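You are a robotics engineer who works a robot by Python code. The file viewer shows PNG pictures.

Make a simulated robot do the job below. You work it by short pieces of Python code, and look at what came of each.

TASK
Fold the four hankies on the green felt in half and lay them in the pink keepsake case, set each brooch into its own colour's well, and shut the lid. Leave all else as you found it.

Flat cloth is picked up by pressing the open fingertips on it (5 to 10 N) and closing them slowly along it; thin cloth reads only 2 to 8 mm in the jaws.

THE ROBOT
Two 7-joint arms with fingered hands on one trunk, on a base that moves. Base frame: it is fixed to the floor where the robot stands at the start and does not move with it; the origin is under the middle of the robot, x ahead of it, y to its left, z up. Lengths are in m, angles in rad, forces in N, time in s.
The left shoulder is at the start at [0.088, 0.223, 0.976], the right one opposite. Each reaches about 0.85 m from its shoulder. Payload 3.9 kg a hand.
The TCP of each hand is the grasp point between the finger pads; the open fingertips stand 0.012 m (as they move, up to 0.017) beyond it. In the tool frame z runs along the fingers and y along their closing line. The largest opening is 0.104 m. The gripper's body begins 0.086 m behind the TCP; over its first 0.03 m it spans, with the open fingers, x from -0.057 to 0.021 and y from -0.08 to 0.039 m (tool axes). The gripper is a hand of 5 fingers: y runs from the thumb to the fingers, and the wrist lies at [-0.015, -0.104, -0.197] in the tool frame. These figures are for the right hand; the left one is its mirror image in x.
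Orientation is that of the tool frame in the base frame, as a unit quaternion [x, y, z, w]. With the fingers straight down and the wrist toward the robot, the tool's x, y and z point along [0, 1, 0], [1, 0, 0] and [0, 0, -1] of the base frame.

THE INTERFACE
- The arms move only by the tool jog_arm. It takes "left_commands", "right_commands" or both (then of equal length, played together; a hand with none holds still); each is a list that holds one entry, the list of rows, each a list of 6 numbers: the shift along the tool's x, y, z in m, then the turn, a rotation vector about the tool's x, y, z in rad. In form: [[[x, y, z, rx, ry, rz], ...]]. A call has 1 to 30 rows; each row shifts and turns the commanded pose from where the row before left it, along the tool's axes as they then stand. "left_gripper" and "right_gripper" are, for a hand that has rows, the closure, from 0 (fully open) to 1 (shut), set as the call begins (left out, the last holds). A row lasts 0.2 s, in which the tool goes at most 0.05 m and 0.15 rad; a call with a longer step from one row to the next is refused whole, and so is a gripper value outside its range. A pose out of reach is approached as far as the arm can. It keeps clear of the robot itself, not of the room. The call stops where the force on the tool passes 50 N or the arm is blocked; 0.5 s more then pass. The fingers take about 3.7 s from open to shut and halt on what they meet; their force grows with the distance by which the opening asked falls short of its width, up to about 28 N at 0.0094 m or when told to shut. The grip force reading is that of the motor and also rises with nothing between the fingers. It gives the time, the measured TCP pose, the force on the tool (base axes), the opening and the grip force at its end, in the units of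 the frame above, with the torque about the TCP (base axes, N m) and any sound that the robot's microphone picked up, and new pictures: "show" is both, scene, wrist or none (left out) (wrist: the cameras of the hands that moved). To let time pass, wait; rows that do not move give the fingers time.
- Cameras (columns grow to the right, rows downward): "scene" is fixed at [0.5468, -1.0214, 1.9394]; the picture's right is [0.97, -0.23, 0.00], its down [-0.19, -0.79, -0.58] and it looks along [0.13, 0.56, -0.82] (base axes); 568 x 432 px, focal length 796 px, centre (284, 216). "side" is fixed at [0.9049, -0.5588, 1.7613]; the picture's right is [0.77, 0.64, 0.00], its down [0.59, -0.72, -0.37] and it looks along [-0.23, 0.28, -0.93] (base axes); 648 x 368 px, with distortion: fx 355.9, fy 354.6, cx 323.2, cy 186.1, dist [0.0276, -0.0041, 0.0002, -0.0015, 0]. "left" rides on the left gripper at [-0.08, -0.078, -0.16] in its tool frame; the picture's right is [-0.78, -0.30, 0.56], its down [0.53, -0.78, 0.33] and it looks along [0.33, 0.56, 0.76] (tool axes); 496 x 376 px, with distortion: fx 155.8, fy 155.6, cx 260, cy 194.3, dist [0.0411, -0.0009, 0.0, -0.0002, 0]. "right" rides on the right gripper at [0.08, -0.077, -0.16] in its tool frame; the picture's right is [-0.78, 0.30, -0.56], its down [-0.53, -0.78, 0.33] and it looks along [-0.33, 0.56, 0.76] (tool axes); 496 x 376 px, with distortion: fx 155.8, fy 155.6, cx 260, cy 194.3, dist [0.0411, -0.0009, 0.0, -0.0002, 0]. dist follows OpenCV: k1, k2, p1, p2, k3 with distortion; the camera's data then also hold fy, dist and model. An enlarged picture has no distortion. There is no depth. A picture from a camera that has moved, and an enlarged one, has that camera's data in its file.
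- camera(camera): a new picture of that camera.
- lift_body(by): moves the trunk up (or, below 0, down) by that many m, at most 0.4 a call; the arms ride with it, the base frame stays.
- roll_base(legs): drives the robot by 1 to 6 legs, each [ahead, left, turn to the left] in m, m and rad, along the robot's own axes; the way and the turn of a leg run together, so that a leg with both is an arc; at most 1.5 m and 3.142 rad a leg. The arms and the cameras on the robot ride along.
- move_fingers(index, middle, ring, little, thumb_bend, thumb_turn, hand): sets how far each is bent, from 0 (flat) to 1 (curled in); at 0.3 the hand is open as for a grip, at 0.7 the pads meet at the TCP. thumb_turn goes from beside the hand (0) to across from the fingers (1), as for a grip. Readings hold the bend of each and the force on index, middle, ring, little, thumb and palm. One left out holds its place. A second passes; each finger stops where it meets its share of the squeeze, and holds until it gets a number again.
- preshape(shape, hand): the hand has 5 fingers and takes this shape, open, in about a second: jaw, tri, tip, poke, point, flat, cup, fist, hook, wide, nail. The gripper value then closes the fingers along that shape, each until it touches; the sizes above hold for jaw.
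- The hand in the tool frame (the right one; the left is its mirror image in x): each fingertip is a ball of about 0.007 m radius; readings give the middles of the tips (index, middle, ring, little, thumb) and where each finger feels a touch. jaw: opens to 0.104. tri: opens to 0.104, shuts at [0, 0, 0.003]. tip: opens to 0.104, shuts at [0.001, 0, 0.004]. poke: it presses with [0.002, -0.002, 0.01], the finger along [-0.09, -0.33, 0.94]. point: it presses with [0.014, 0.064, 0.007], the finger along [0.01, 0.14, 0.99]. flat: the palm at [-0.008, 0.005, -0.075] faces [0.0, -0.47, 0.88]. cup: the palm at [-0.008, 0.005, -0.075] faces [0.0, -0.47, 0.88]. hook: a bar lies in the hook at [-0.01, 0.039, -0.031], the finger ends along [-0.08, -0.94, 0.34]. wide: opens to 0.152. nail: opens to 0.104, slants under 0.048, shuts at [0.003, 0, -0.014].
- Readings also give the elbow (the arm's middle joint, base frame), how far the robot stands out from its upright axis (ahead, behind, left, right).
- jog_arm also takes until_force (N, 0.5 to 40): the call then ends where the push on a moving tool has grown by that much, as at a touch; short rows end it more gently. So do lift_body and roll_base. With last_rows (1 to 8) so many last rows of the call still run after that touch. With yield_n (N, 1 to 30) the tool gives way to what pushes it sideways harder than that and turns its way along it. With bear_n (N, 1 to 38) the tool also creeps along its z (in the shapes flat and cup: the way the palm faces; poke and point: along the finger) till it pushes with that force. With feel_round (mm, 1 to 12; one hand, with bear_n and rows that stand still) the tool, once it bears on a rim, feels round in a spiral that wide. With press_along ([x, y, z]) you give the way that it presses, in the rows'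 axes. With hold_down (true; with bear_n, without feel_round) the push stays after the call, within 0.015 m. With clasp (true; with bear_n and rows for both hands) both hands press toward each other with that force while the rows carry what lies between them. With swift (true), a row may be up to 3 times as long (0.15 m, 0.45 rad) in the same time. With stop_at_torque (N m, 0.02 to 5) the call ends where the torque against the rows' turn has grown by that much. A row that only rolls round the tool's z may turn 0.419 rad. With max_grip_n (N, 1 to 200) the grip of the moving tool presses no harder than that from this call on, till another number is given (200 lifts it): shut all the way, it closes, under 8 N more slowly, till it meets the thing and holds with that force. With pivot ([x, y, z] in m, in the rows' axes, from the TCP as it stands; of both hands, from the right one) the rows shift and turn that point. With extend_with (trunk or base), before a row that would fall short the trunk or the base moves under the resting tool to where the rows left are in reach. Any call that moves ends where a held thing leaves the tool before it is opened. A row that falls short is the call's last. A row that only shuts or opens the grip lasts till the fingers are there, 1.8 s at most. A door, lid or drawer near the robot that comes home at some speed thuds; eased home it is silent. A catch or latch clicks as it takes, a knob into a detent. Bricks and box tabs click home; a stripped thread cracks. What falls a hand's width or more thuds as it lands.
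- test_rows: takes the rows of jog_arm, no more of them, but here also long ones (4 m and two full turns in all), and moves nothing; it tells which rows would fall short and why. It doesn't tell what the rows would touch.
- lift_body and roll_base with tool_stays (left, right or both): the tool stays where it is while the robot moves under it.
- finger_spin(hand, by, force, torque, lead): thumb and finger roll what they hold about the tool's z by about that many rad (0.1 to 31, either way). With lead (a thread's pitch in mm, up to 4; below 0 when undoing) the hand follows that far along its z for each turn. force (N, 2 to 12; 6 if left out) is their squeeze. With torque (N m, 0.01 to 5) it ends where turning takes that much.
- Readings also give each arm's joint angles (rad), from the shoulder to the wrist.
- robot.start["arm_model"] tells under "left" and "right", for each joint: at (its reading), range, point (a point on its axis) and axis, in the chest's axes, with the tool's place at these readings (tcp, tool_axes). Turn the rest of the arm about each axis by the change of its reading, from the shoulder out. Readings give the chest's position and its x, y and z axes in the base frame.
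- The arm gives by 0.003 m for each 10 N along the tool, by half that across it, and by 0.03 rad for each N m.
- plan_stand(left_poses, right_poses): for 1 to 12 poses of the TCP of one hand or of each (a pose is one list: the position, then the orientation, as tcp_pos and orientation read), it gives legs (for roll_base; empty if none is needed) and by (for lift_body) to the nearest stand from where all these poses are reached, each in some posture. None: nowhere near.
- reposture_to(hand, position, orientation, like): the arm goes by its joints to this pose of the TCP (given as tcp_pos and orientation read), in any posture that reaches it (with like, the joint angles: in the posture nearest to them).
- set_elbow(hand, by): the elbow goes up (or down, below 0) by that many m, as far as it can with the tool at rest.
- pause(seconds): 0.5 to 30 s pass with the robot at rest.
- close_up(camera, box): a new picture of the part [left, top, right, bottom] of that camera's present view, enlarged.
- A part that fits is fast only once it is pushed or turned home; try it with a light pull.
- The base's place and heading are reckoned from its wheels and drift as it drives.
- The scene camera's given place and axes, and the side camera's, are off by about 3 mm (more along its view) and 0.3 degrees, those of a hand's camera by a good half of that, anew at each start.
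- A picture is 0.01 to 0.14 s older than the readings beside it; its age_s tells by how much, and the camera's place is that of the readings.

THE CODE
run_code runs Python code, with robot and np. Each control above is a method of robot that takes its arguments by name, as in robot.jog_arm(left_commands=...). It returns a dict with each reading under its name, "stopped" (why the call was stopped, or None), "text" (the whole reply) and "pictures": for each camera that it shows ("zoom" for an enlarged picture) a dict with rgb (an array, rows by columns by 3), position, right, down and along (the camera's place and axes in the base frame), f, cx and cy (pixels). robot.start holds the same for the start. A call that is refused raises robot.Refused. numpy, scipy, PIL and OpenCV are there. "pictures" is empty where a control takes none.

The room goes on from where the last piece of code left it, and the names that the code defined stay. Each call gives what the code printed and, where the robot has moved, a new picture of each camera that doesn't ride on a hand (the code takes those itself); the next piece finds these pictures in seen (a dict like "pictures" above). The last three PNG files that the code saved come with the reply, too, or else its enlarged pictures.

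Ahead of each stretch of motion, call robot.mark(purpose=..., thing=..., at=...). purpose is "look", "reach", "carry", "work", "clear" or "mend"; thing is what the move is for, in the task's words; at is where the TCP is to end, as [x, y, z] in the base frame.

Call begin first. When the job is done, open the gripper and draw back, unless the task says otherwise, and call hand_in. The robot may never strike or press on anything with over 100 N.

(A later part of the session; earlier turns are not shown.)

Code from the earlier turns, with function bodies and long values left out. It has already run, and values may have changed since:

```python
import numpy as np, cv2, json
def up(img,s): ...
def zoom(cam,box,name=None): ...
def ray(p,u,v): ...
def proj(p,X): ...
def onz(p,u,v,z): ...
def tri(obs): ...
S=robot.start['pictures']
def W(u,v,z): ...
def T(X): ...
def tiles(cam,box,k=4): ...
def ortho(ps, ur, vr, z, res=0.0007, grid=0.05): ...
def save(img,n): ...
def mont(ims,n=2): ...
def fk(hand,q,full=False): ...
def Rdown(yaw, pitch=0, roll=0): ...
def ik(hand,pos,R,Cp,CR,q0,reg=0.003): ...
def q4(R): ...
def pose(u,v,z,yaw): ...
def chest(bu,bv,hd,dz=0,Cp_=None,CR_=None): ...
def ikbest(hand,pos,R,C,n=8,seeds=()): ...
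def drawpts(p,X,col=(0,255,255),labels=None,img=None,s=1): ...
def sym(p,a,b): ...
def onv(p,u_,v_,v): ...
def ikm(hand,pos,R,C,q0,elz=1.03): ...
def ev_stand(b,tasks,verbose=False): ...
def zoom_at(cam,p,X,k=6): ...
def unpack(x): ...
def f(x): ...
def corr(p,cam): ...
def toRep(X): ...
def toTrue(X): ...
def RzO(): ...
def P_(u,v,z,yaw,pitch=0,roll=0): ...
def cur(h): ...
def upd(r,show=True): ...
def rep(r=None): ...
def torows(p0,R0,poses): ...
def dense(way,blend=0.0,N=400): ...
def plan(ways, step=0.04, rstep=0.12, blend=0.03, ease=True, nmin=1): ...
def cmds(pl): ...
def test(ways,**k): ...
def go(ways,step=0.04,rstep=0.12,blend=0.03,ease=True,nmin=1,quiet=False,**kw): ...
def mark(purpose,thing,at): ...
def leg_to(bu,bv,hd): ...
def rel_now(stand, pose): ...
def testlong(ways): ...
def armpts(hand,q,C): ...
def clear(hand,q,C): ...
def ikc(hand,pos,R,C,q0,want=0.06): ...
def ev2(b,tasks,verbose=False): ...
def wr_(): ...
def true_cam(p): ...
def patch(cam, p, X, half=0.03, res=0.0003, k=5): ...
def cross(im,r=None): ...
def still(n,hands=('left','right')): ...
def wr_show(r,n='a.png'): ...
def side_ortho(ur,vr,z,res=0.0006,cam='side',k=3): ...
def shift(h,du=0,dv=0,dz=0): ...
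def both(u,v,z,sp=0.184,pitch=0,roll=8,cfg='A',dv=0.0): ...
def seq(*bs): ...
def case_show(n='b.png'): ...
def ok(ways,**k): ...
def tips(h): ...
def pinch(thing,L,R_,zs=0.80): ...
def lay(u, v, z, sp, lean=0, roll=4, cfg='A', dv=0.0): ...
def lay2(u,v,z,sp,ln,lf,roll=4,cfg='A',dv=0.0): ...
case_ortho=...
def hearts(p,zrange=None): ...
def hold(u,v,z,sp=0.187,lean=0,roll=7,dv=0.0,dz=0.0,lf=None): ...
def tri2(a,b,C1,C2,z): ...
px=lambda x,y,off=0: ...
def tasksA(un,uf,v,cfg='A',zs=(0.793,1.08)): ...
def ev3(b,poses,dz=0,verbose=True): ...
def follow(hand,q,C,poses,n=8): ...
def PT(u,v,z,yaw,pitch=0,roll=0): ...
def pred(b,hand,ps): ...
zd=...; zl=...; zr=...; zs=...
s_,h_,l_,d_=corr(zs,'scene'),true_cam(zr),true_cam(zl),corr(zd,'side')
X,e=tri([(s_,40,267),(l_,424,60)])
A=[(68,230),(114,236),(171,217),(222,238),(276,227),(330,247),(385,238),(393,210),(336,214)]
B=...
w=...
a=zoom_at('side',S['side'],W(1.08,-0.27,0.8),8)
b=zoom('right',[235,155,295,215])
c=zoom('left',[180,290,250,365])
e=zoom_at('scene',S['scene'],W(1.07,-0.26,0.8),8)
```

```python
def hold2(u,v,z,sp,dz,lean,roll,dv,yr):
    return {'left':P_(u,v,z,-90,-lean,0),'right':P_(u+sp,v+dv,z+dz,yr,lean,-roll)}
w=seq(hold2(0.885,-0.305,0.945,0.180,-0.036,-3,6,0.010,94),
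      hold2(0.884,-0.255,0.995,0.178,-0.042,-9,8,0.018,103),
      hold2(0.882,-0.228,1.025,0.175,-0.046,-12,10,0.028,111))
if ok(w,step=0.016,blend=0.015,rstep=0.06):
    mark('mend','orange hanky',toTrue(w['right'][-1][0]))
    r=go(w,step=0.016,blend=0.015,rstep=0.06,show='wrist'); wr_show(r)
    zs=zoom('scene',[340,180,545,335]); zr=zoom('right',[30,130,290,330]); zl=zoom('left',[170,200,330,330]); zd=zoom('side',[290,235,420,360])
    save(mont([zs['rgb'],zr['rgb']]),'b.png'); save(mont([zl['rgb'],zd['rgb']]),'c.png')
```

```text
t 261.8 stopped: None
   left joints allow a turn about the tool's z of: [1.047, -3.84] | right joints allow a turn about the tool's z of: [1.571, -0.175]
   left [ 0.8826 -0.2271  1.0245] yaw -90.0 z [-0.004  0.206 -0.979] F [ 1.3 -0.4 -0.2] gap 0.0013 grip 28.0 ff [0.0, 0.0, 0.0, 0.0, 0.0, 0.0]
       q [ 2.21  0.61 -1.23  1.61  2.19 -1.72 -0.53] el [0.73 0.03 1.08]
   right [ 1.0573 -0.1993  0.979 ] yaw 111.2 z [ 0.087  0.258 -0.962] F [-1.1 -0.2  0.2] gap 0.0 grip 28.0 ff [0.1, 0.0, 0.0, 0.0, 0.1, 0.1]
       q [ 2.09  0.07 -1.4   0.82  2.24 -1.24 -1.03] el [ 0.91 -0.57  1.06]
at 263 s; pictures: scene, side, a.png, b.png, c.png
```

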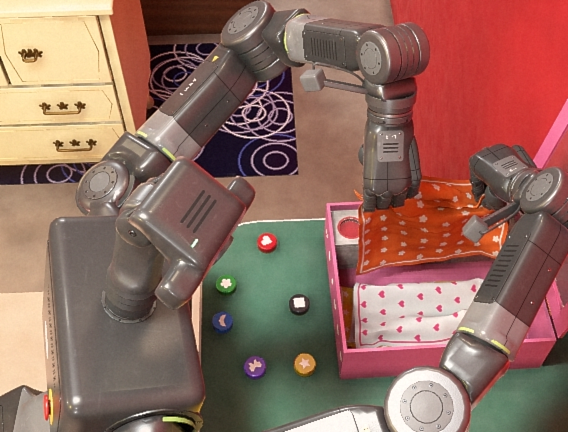

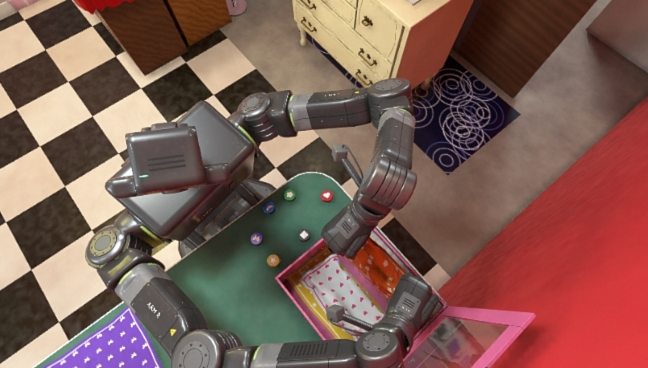

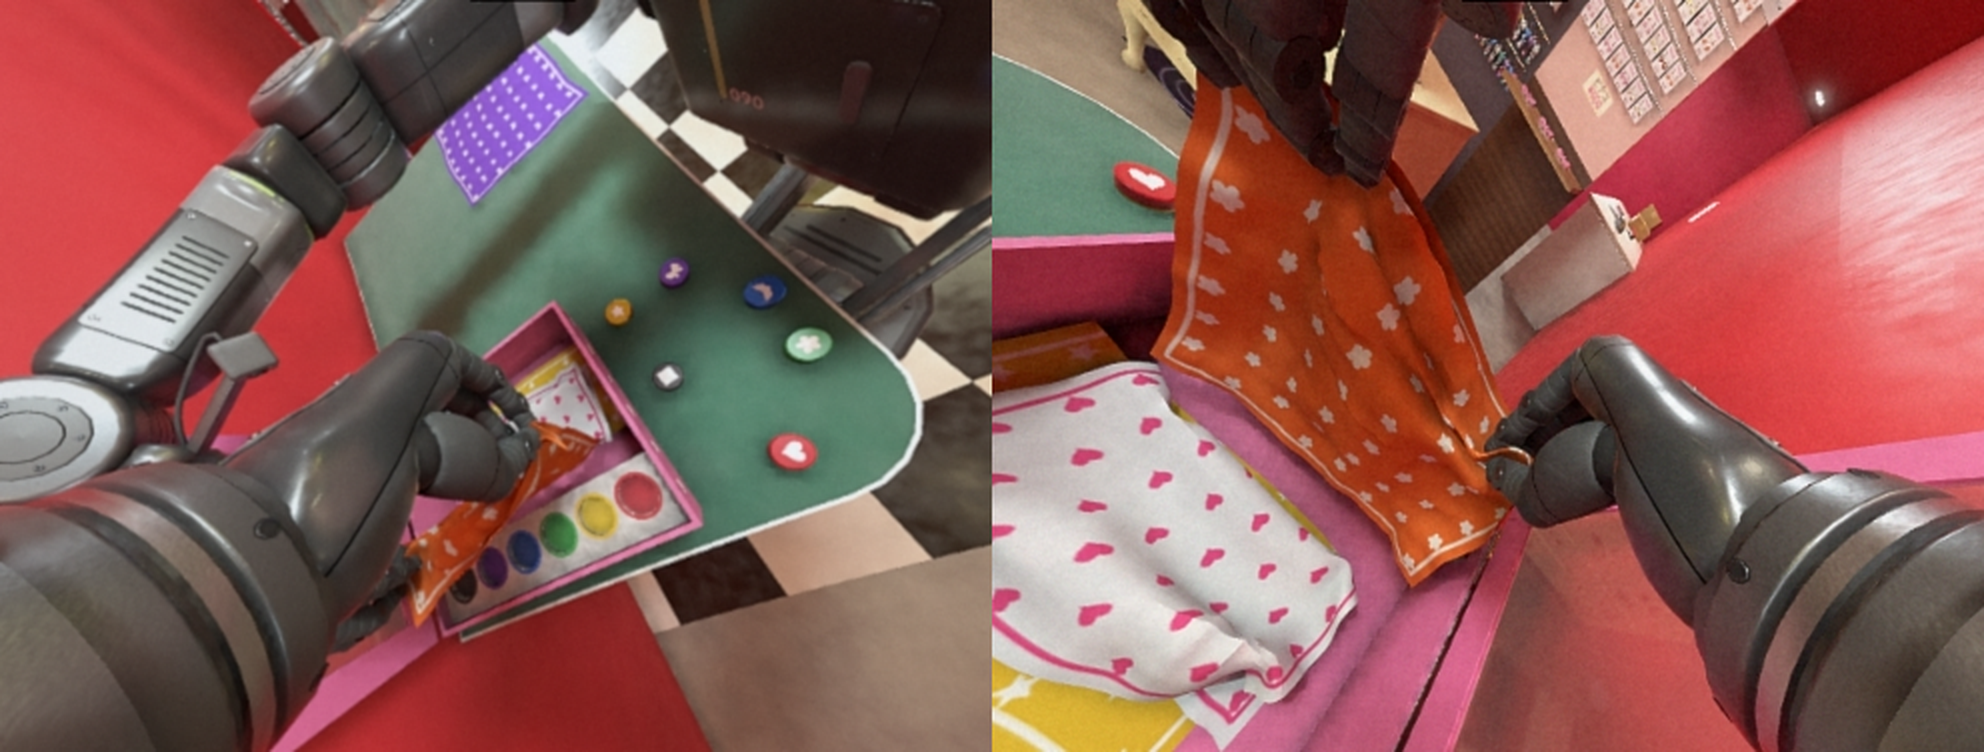

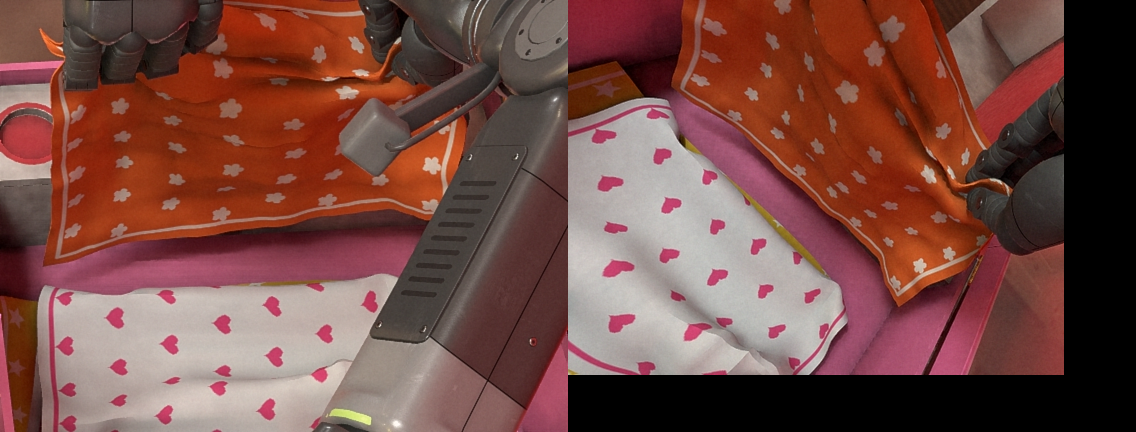

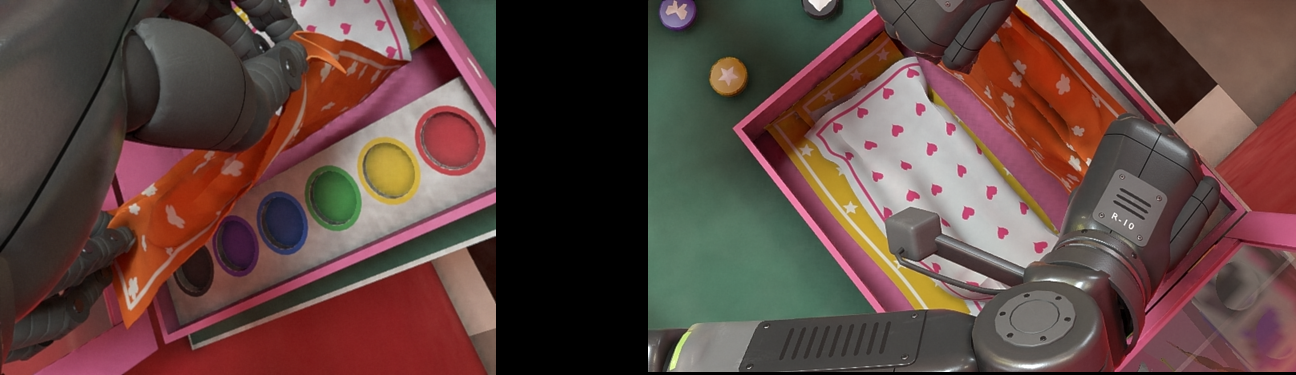

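```python
s_,h_,l_,d_=corr(zs,'scene'),true_cam(zr),true_cam(zl),corr(zd,'side')
X,e=tri([(s_,44,266),(h_,672-568,88)]); print('near bottom',T(X),e)
for z in (0.81,0.825,0.84): print(z,T(onz(h_,899-568,307,z)))
for a_,b_ in (((431,205),(889,242)),((327,201),(832,192)),((222,214),(777,133))):
    X,e=tri([(s_,*a_),(h_,b_[0]-568,b_[1])]); print(T(X),e)
```

```text
near bottom [ 0.8778 -0.2332  0.8098] [0.1, 0.1]
0.81 [ 1.1388 -0.2197  0.81  ]
0.825 [ 1.1316 -0.2257  0.825 ]
0.84 [ 1.1243 -0.2317  0.84  ]
[ 1.1323 -0.1421  0.7197] [14.6, 14.6]
[ 1.0106 -0.2706  0.9461] [9.5, 9.5]
[ 0.9642 -0.2538  0.9094] [8.4, 8.4]
at 263 s; pictures: none, as the robot has not moved
```

```python
w=seq(hold2(0.880,-0.229,1.001,0.174,-0.052,-12,10,0.029,111),
      hold2(0.880,-0.248,0.977,0.176,-0.050,-9,9,0.022,110),
      hold2(0.882,-0.298,0.935,0.179,-0.043,-3,7,0.013,104),
      hold2(0.883,-0.346,0.893,0.181,-0.031,3,5,0.008,96))
if ok(w,step=0.012,blend=0.012):
    mark('work','orange hanky',toTrue(w['right'][-1][0]))
    r=go(w,step=0.012,blend=0.012,show='wrist'); wr_show(r); case_ortho(0.797)
    save(ortho([true_cam(x) for x in tiles('left',[130,190,370,376],3)],(0.82,1.16),(-0.42,-0.18),0.797,0.0004),'b.png')
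```

```text
t 267.2 stopped: None
   left joints allow a turn about the tool's z of: [2.618, -3.84] | right joints allow a turn about the tool's z of: [1.745, -1.047]
   left [ 0.8827 -0.3469  0.8928] yaw -89.9 z [-0.001 -0.054 -0.999] F [ 1.2 -0.3  0.6] gap 0.0013 grip 27.8 ff [0.1, 0.0, 0.0, 0.0, 0.0, 0.1]
       q [ 1.91  0.57 -1.31  1.88  2.   -1.2  -0.43] el [0.76 0.03 1.  ]
   right [ 1.0642 -0.3394  0.8624] yaw 96.0 z [ 0.093 -0.045 -0.995] F [-0.4  0.2  0. ] gap 0.0 grip 28.0 ff [0.0, 0.0, 0.0, 0.0, 0.1, 0.1]
       q [ 2.07  0.45 -1.66  1.34  2.06 -1.1  -0.7 ] el [ 0.91 -0.69  1.05]
at 267 s; pictures: scene, side, a.png, c.png, b.png
```

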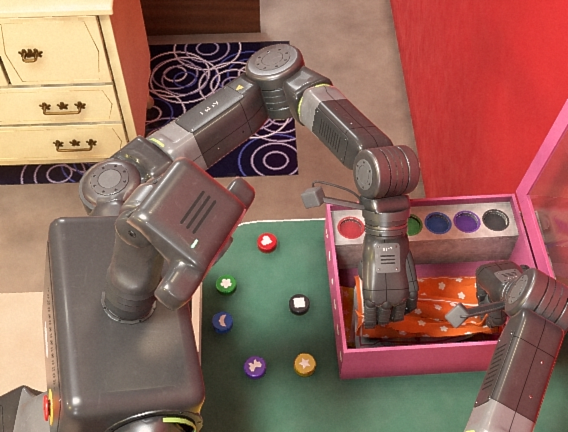

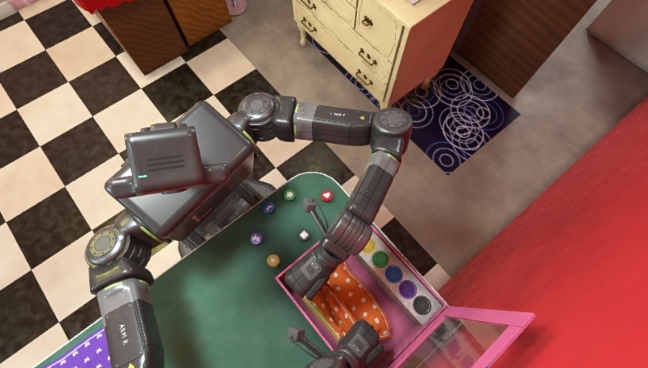

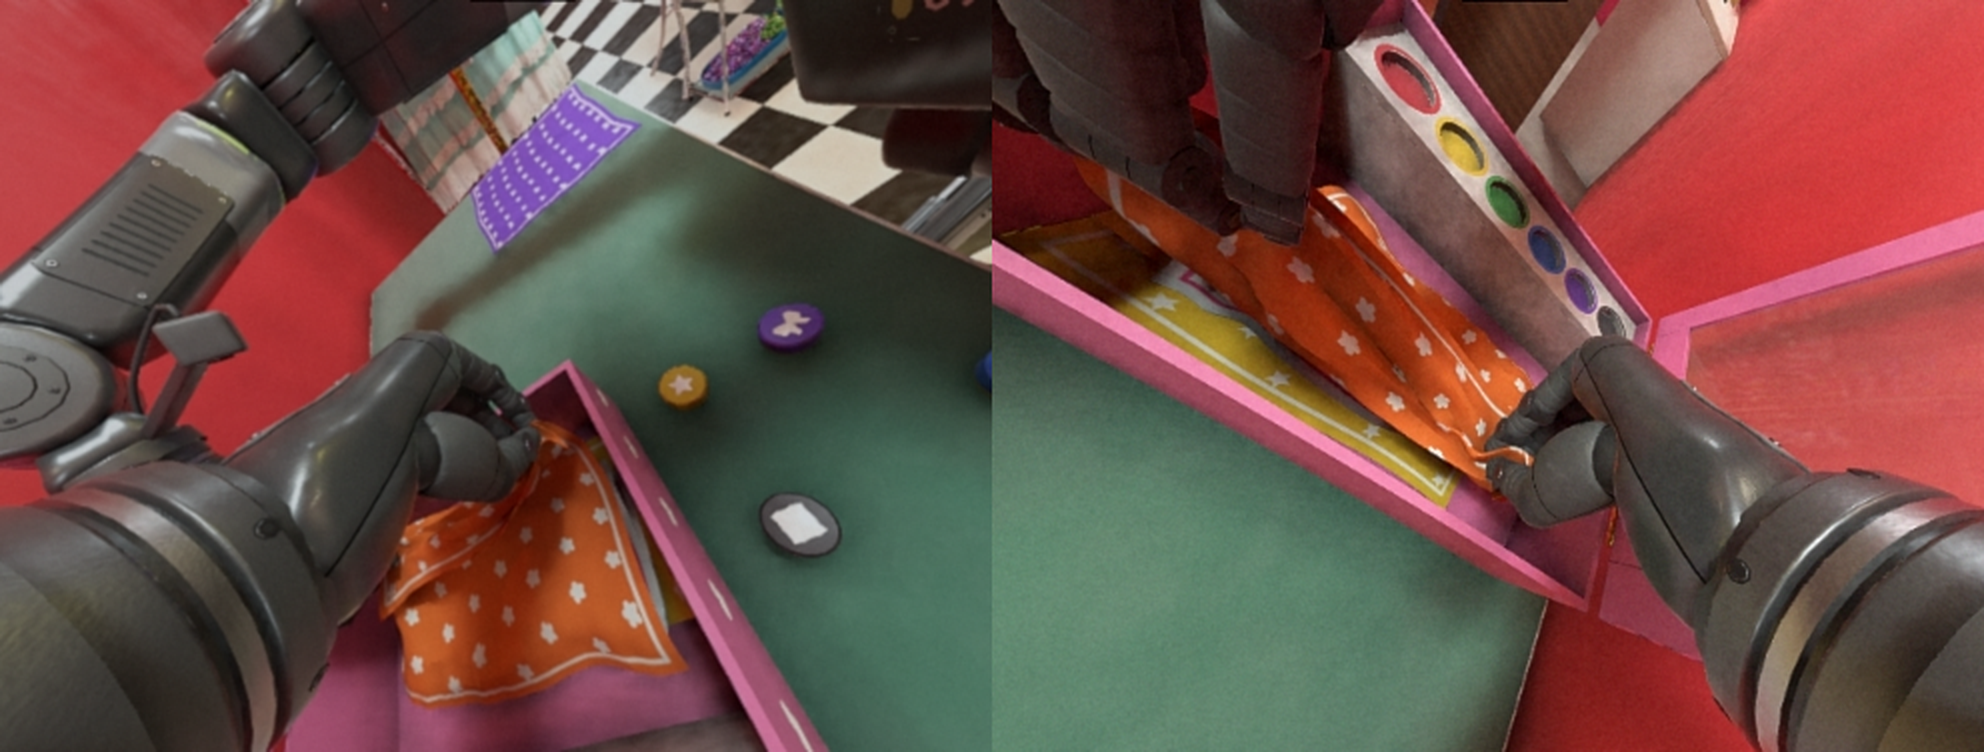

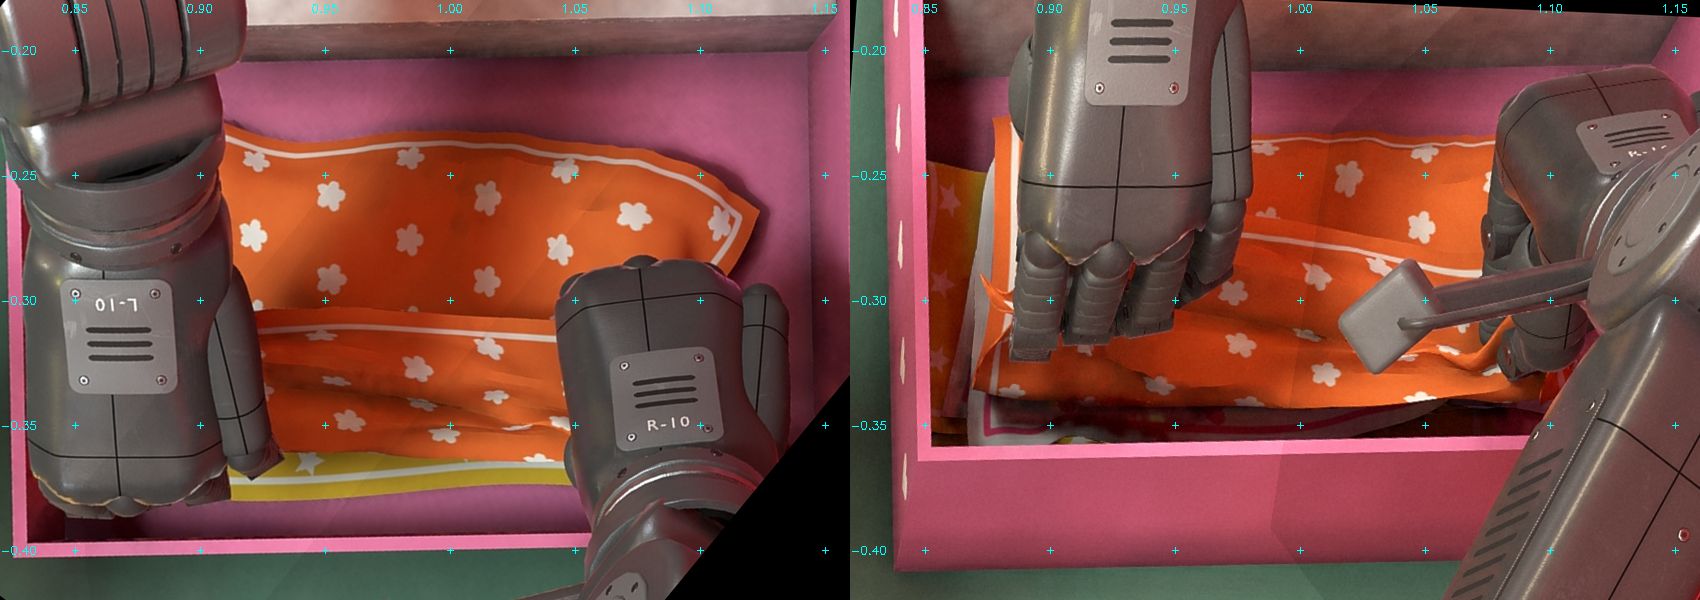

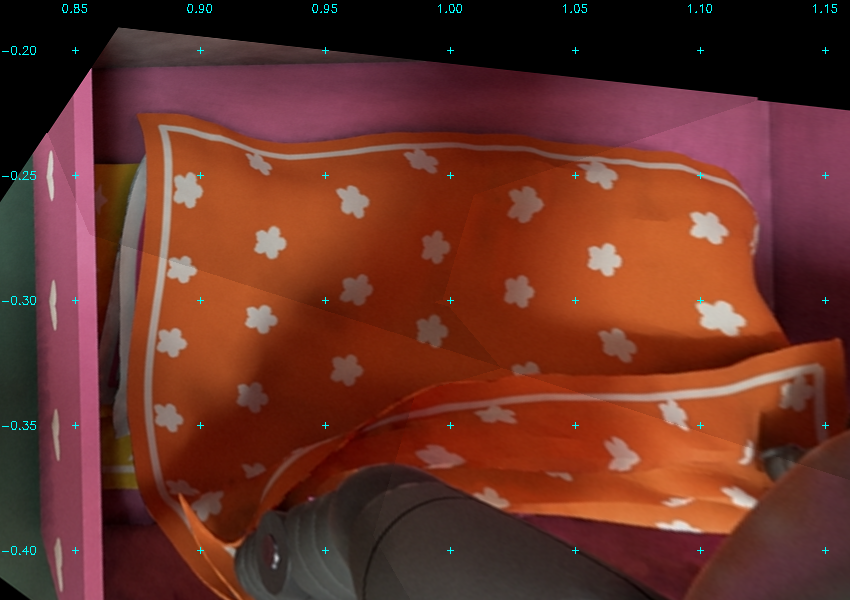

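```python
w=seq(hold2(0.883,-0.351,0.874,0.182,-0.026,4,5,0.011,95),
      hold2(0.884,-0.318,0.866,0.182,-0.021,0,5,-0.001,94),
      hold2(0.885,-0.280,0.846,0.182,-0.011,-5,4,-0.018,93),
      hold2(0.886,-0.262,0.828,0.181,-0.002,-8,4,-0.026,92),
      hold2(0.886,-0.262,0.817,0.181,0.0,-8,4,-0.026,92))
if ok(w,step=0.01,blend=0.006):
    mark('work','orange hanky',toTrue(w['right'][-1][0]))
    r=go(w,step=0.01,blend=0.006,show='wrist'); wr_show(r); case_ortho(0.805)
```

```text
t 270.5 stopped: None
   left joints allow a turn about the tool's z of: [2.618, -3.84] | right joints allow a turn about the tool's z of: [0.524, -1.047]
   left [ 0.886  -0.2614  0.8173] yaw -90.1 z [ 0.001  0.144 -0.99 ] F [ 0.9 -0.9  0.9] gap 0.0013 grip 28.0 ff [0.0, 0.0, 0.1, 0.1, 0.0, 0.0]
       q [ 1.84  0.71 -1.4   1.93  1.88 -1.3  -0.56] el [0.73 0.06 0.98]
   right [ 1.0663 -0.2876  0.8174] yaw 92.1 z [ 0.061  0.135 -0.989] F [-0.8 -0.1  0.3] gap 0.0 grip 28.3 ff [0.0, 0.0, 0.0, 0.0, 0.1, 0.0]
       q [ 1.93  0.42 -1.63  1.34  2.05 -0.86 -0.67] el [ 0.92 -0.68  1.  ]
at 271 s; pictures: scene, side, a.png, c.png
```

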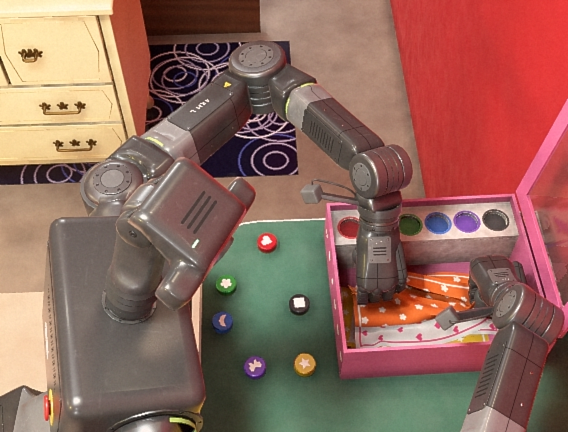

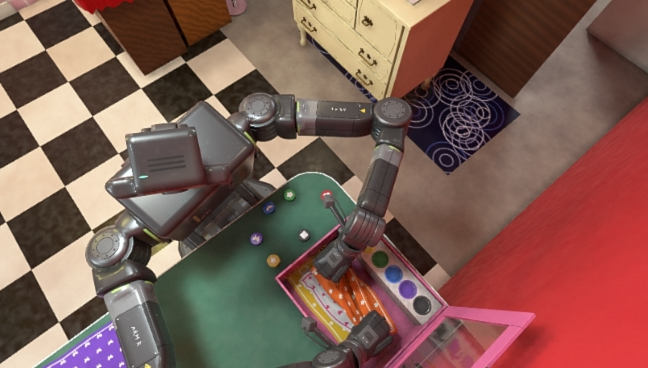

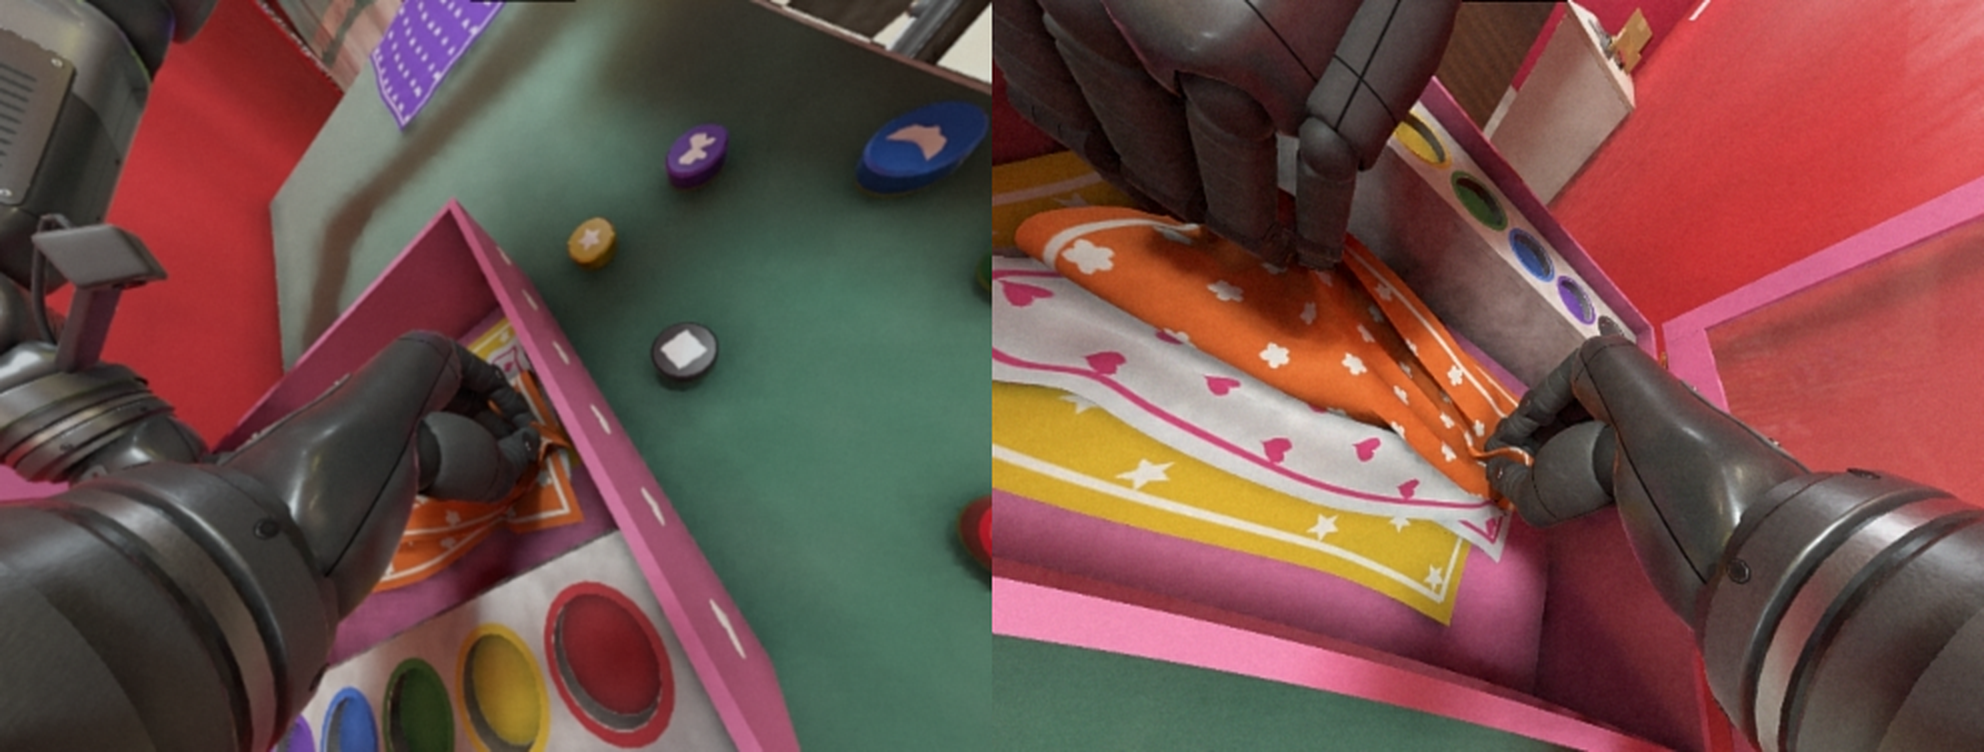

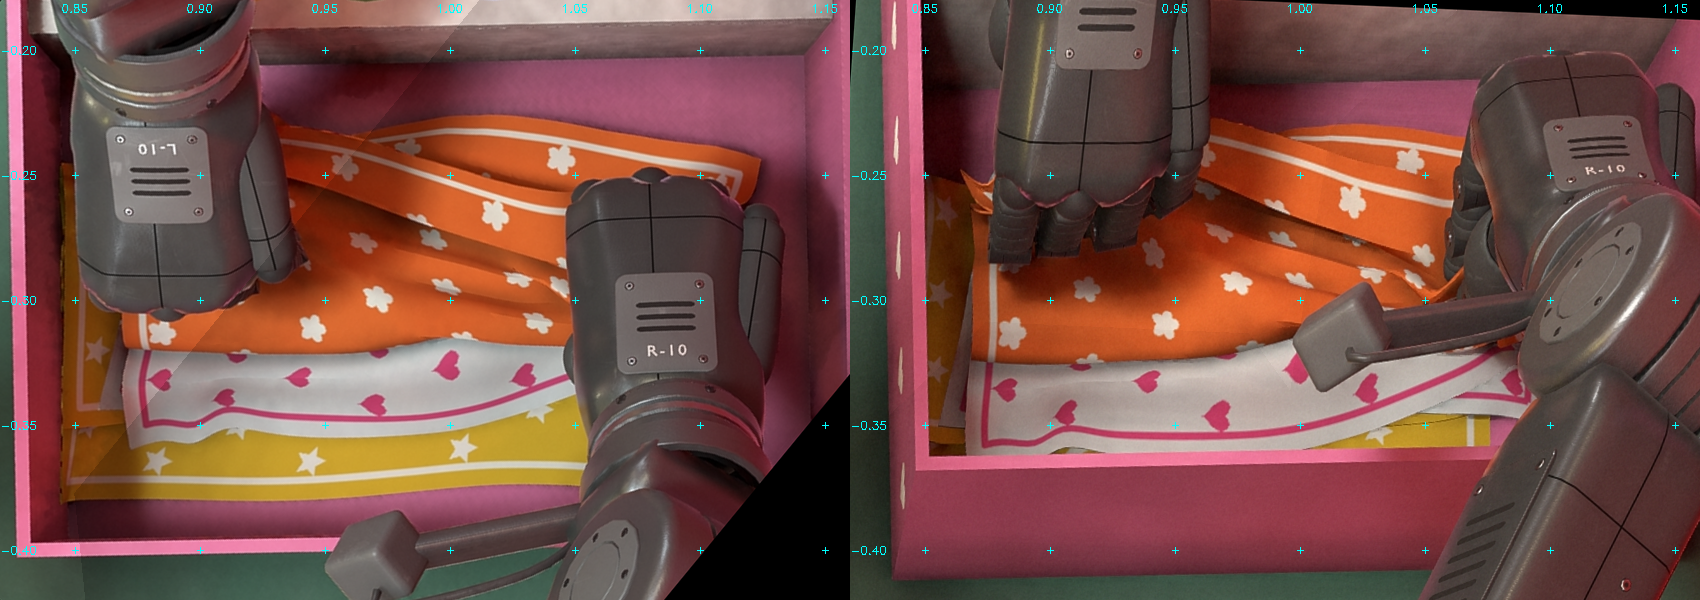

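```python
w={'left':[P_(0.886,-0.264,0.808,-90,2,0)],'right':[P_(1.068,-0.285,0.808,91,-1,-3)]}
go(w,step=0.004,rstep=0.04)
r=upd(robot.jog_arm(**still(5),bear_n=1.8,show='wrist')); wr_show(r)
print(tips('left'),tips('right'))
```

```text
t 271.9 stopped: None
   left joints allow a turn about the tool's z of: [2.618, -3.84] | right joints allow a turn about the tool's z of: [2.967, -0.873]
   left [ 0.886  -0.2637  0.8082] yaw -89.6 z [ 0.001  0.032 -0.999] F [ 0.9 -0.5  0.6] gap 0.0013 grip 27.4 ff [0.0, 0.0, 0.0, 0.1, 0.0, 0.1]
       q [ 1.78  0.76 -1.39  1.93  1.92 -1.21 -0.63] el [0.71 0.07 0.97]
   right [ 1.0676 -0.2851  0.8081] yaw 90.8 z [ 0.052  0.019 -0.998] F [-1.   0.7  1.4] gap 0.0 grip 28.2 ff [0.0, 0.0, 0.1, 0.0, 0.1, 0.0]
       q [ 1.96  0.35 -1.68  1.27  2.01 -0.93 -0.61] el [ 0.92 -0.65  1.01]
t 273.1 stopped: None
   left joints allow a turn about the tool's z of: [2.618, -3.142] | right joints allow a turn about the tool's z of: [2.967, -0.873]
   left [ 0.8859 -0.264   0.8069] yaw -89.8 z [ 0.001  0.034 -0.999] F [ 0.9 -0.5  0.8] gap 0.0013 grip 28.5 ff [0.0, 0.1, 0.0, 0.0, 0.1, 0.0]
       q [ 1.78  0.76 -1.39  1.94  1.92 -1.21 -0.63] el [0.71 0.07 0.97]
   right [ 1.0682 -0.285   0.8081] yaw 91.0 z [ 0.05   0.019 -0.999] F [-1.1  0.7  1.5] gap 0.0 grip 27.8 ff [0.0, 0.0, 0.0, 0.0, 0.0, 0.1]
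       q [ 1.96  0.35 -1.68  1.26  2.01 -0.94 -0.61] el [ 0.92 -0.65  1.01]
[[ 0.8802 -0.2767  0.8038]
 [ 0.8948 -0.259   0.8071]
 [ 0.9131 -0.2657  0.8073]
 [ 0.9281 -0.2668  0.8198]
 [ 0.8822 -0.2678  0.8087]] [[ 1.0617 -0.2859  0.8046]
 [ 1.0796 -0.2894  0.805 ]
 [ 1.0948 -0.2844  0.8084]
 [ 1.1105 -0.2824  0.8226]
 [ 1.0679 -0.298   0.8066]]
at 273 s; pictures: scene, side, a.png
```

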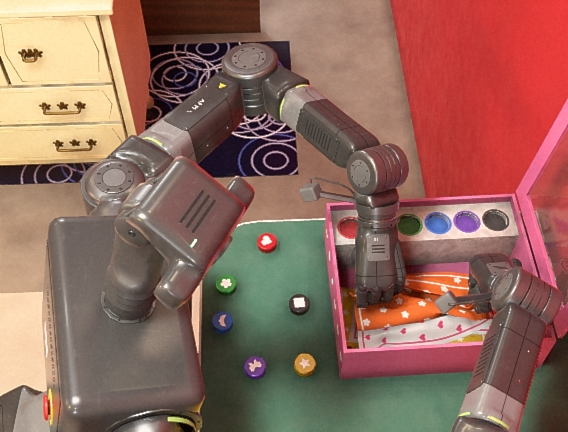

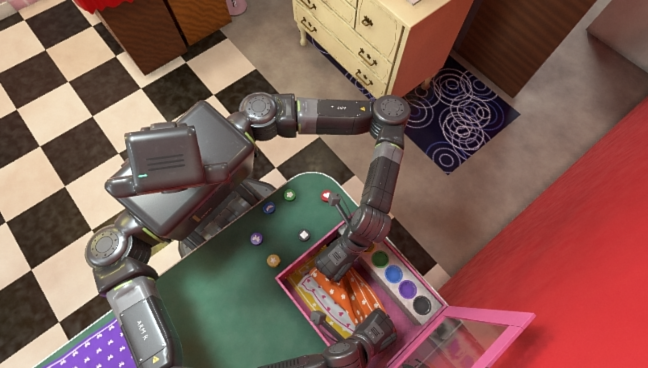

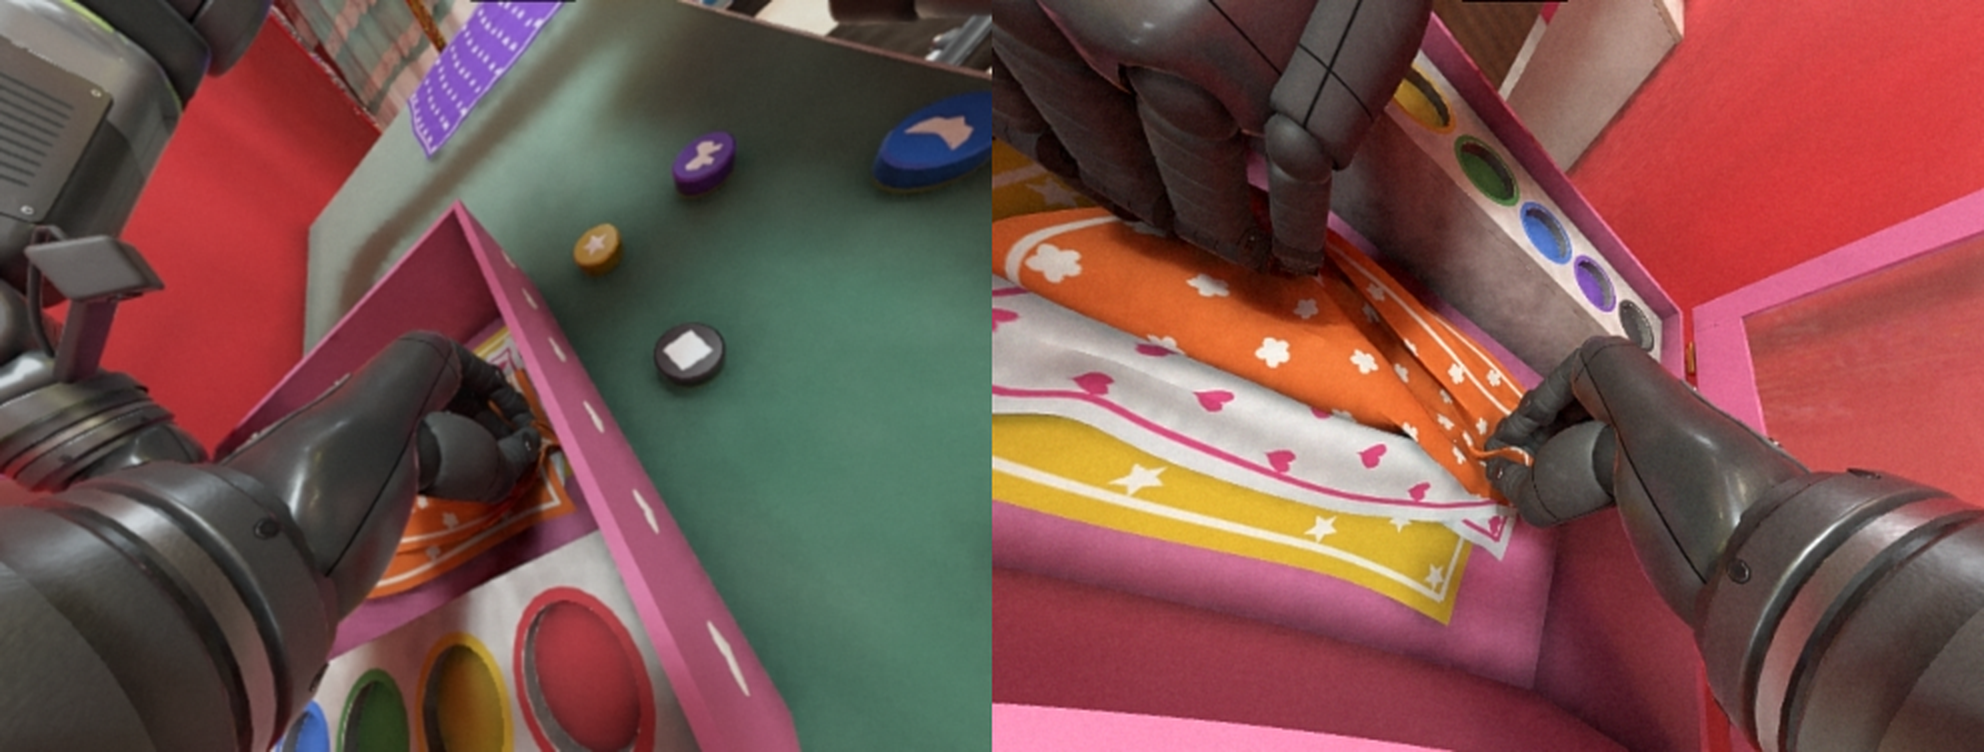

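```python
mark('clear','orange hanky',toTrue(cur('right')[0])+[0,0,0.1])
w={'left':[shift('left',0,-0.014,-0.002)],'right':[shift('right',0,-0.004,-0.0015)]}
r=go(w,nmin=9,ease=False,left_gripper=0.53,right_gripper=0.53,show='wrist'); wr_show(r); case_ortho(0.80)
```

```text
t 275.3 stopped: None
   left joints allow a turn about the tool's z of: [2.618, -3.142] | right joints allow a turn about the tool's z of: [2.967, -0.873]
   left [ 0.8866 -0.2778  0.8051] yaw -89.8 z [ 0.001  0.034 -0.999] F [0.4 0.2 0.6] gap 0.0478 grip 0.1 ff [0.0, 0.0, 0.0, 0.0, 0.0, 0.0]
       q [ 1.78  0.73 -1.39  1.94  1.9  -1.19 -0.59] el [0.72 0.06 0.96]
   right [ 1.0678 -0.2889  0.8054] yaw 91.0 z [ 0.052  0.021 -0.998] F [0.1 0.2 0.3] gap 0.0485 grip 0.0 ff [0.1, 0.0, 0.0, 0.0, 0.0, 0.1]
       q [ 1.96  0.36 -1.68  1.28  2.01 -0.93 -0.61] el [ 0.92 -0.66  1.01]
at 275 s; pictures: scene, side, a.png, c.png
```

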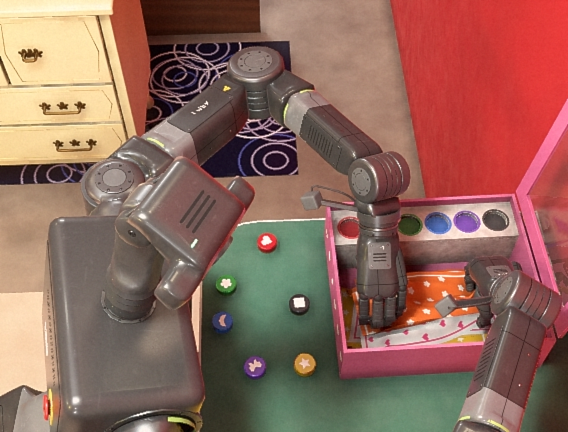

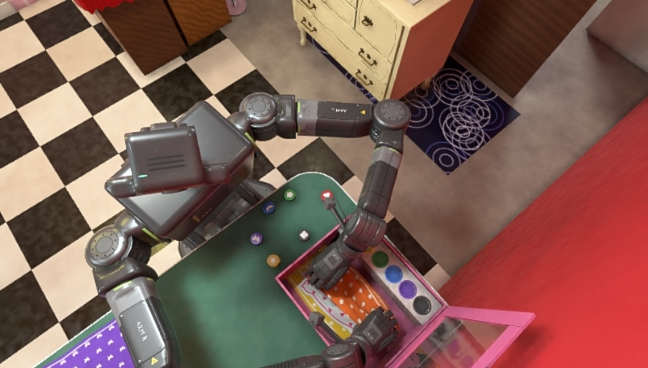

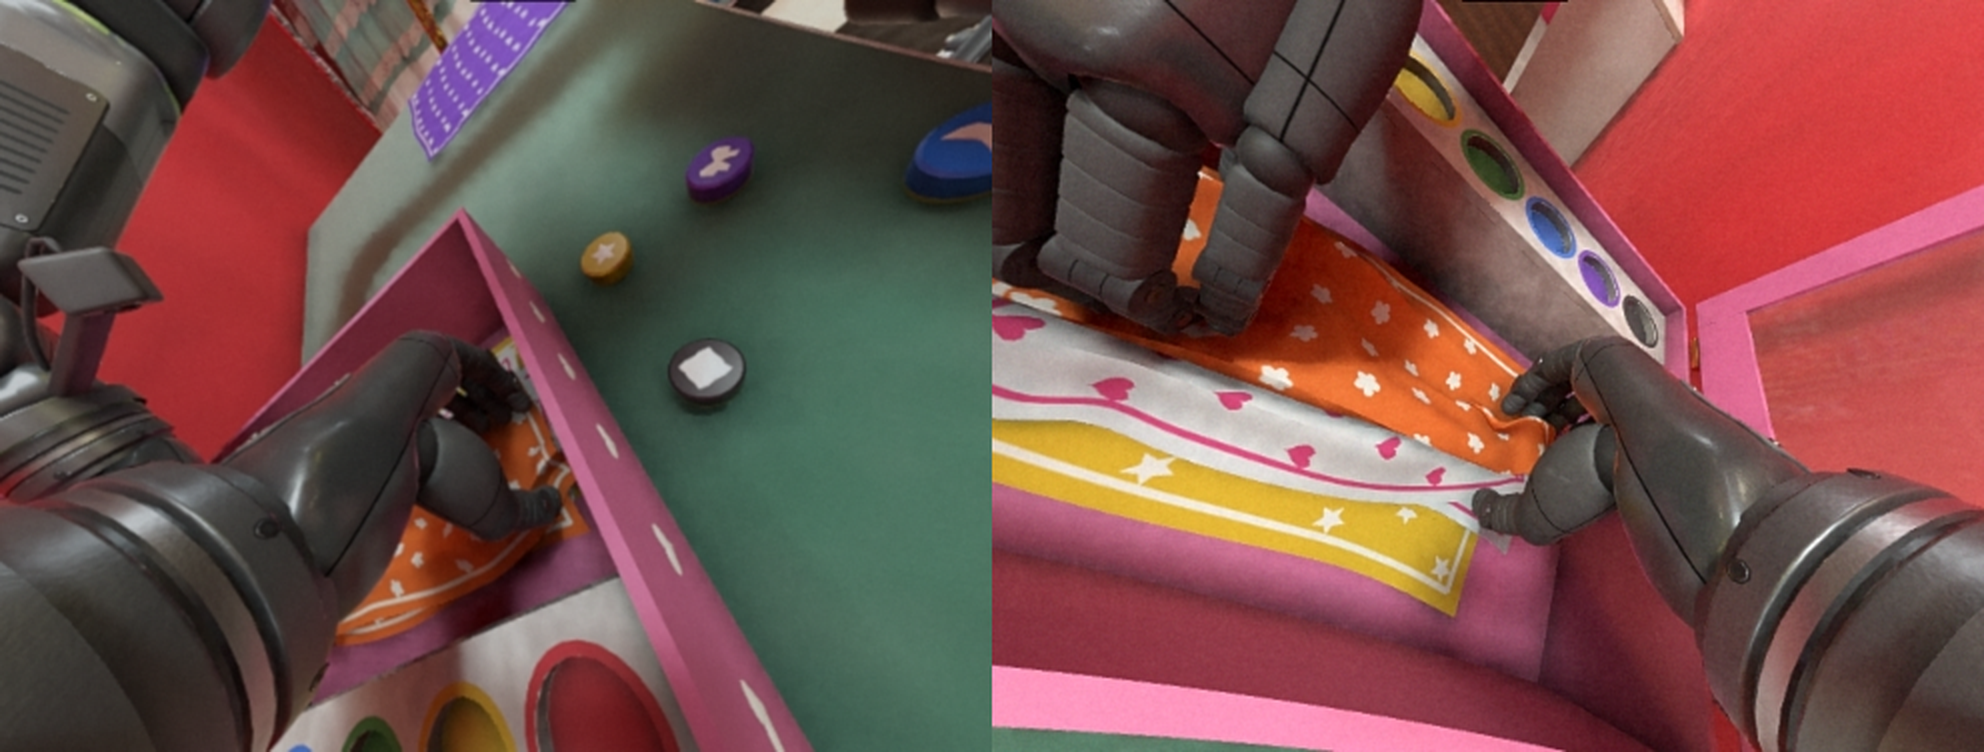

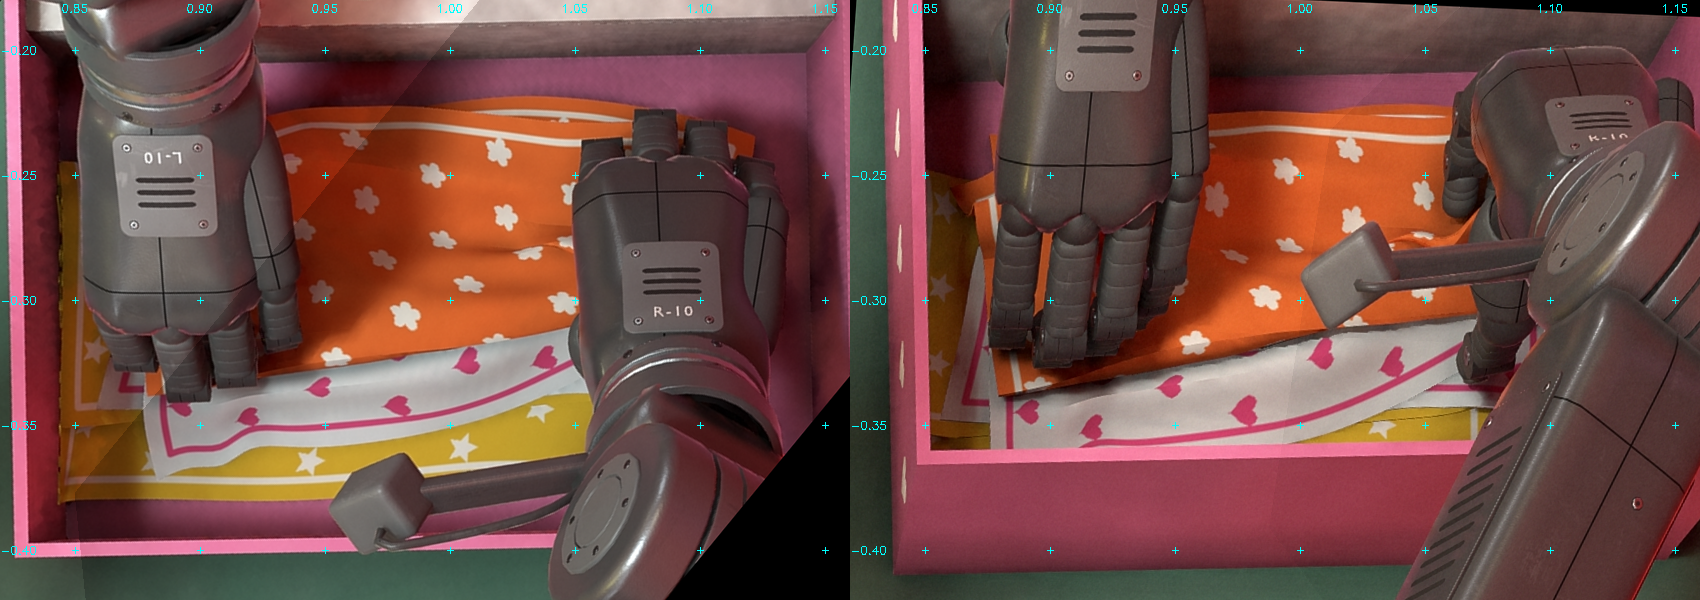

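```python
w={h:[shift(h,0,0,0.03),shift(h,0,-0.015,0.14)] for h in ('left','right')}
r=go(w,step=0.025,show='wrist'); wr_show(r); case_ortho(0.80)
def two_ortho(z=0.80,n='b.png'):
    im=ortho([true_cam(x) for x in tiles('right',[20,100,290,290],3)],(0.82,1.16),(-0.42,-0.18),z,0.0004)
    im2=ortho([true_cam(x) for x in tiles('left',[180,190,370,360],3)],(0.82,1.16),(-0.42,-0.18),z,0.0004)
    save(np.hstack([im,im2]),n)
two_ortho()
```

```text
t 277.2 stopped: None
   left joints allow a turn about the tool's z of: [2.269, -4.014] | right joints allow a turn about the tool's z of: [2.618, -0.698]
   left [ 0.8858 -0.2931  0.9447] yaw -89.6 z [ 0.001  0.034 -0.999] F [ 0.1 -0.7 -0.2] gap 0.0478 grip 0.1 ff [0.0, 0.0, 0.1, 0.0, 0.1, 0.0]
       q [ 2.02  0.62 -1.25  1.8   2.1  -1.4  -0.48] el [0.74 0.04 1.03]
   right [ 1.0683 -0.3046  0.9457] yaw 91.0 z [ 0.05   0.021 -0.999] F [-0.   0.1 -0.3] gap 0.0485 grip 0.1 ff [0.0, 0.0, 0.0, 0.0, 0.0, 0.0]
       q [ 2.16  0.35 -1.57  1.17  2.12 -1.19 -0.6 ] el [ 0.9  -0.66  1.08]
at 277 s; pictures: scene, side, a.png, c.png, b.png
```

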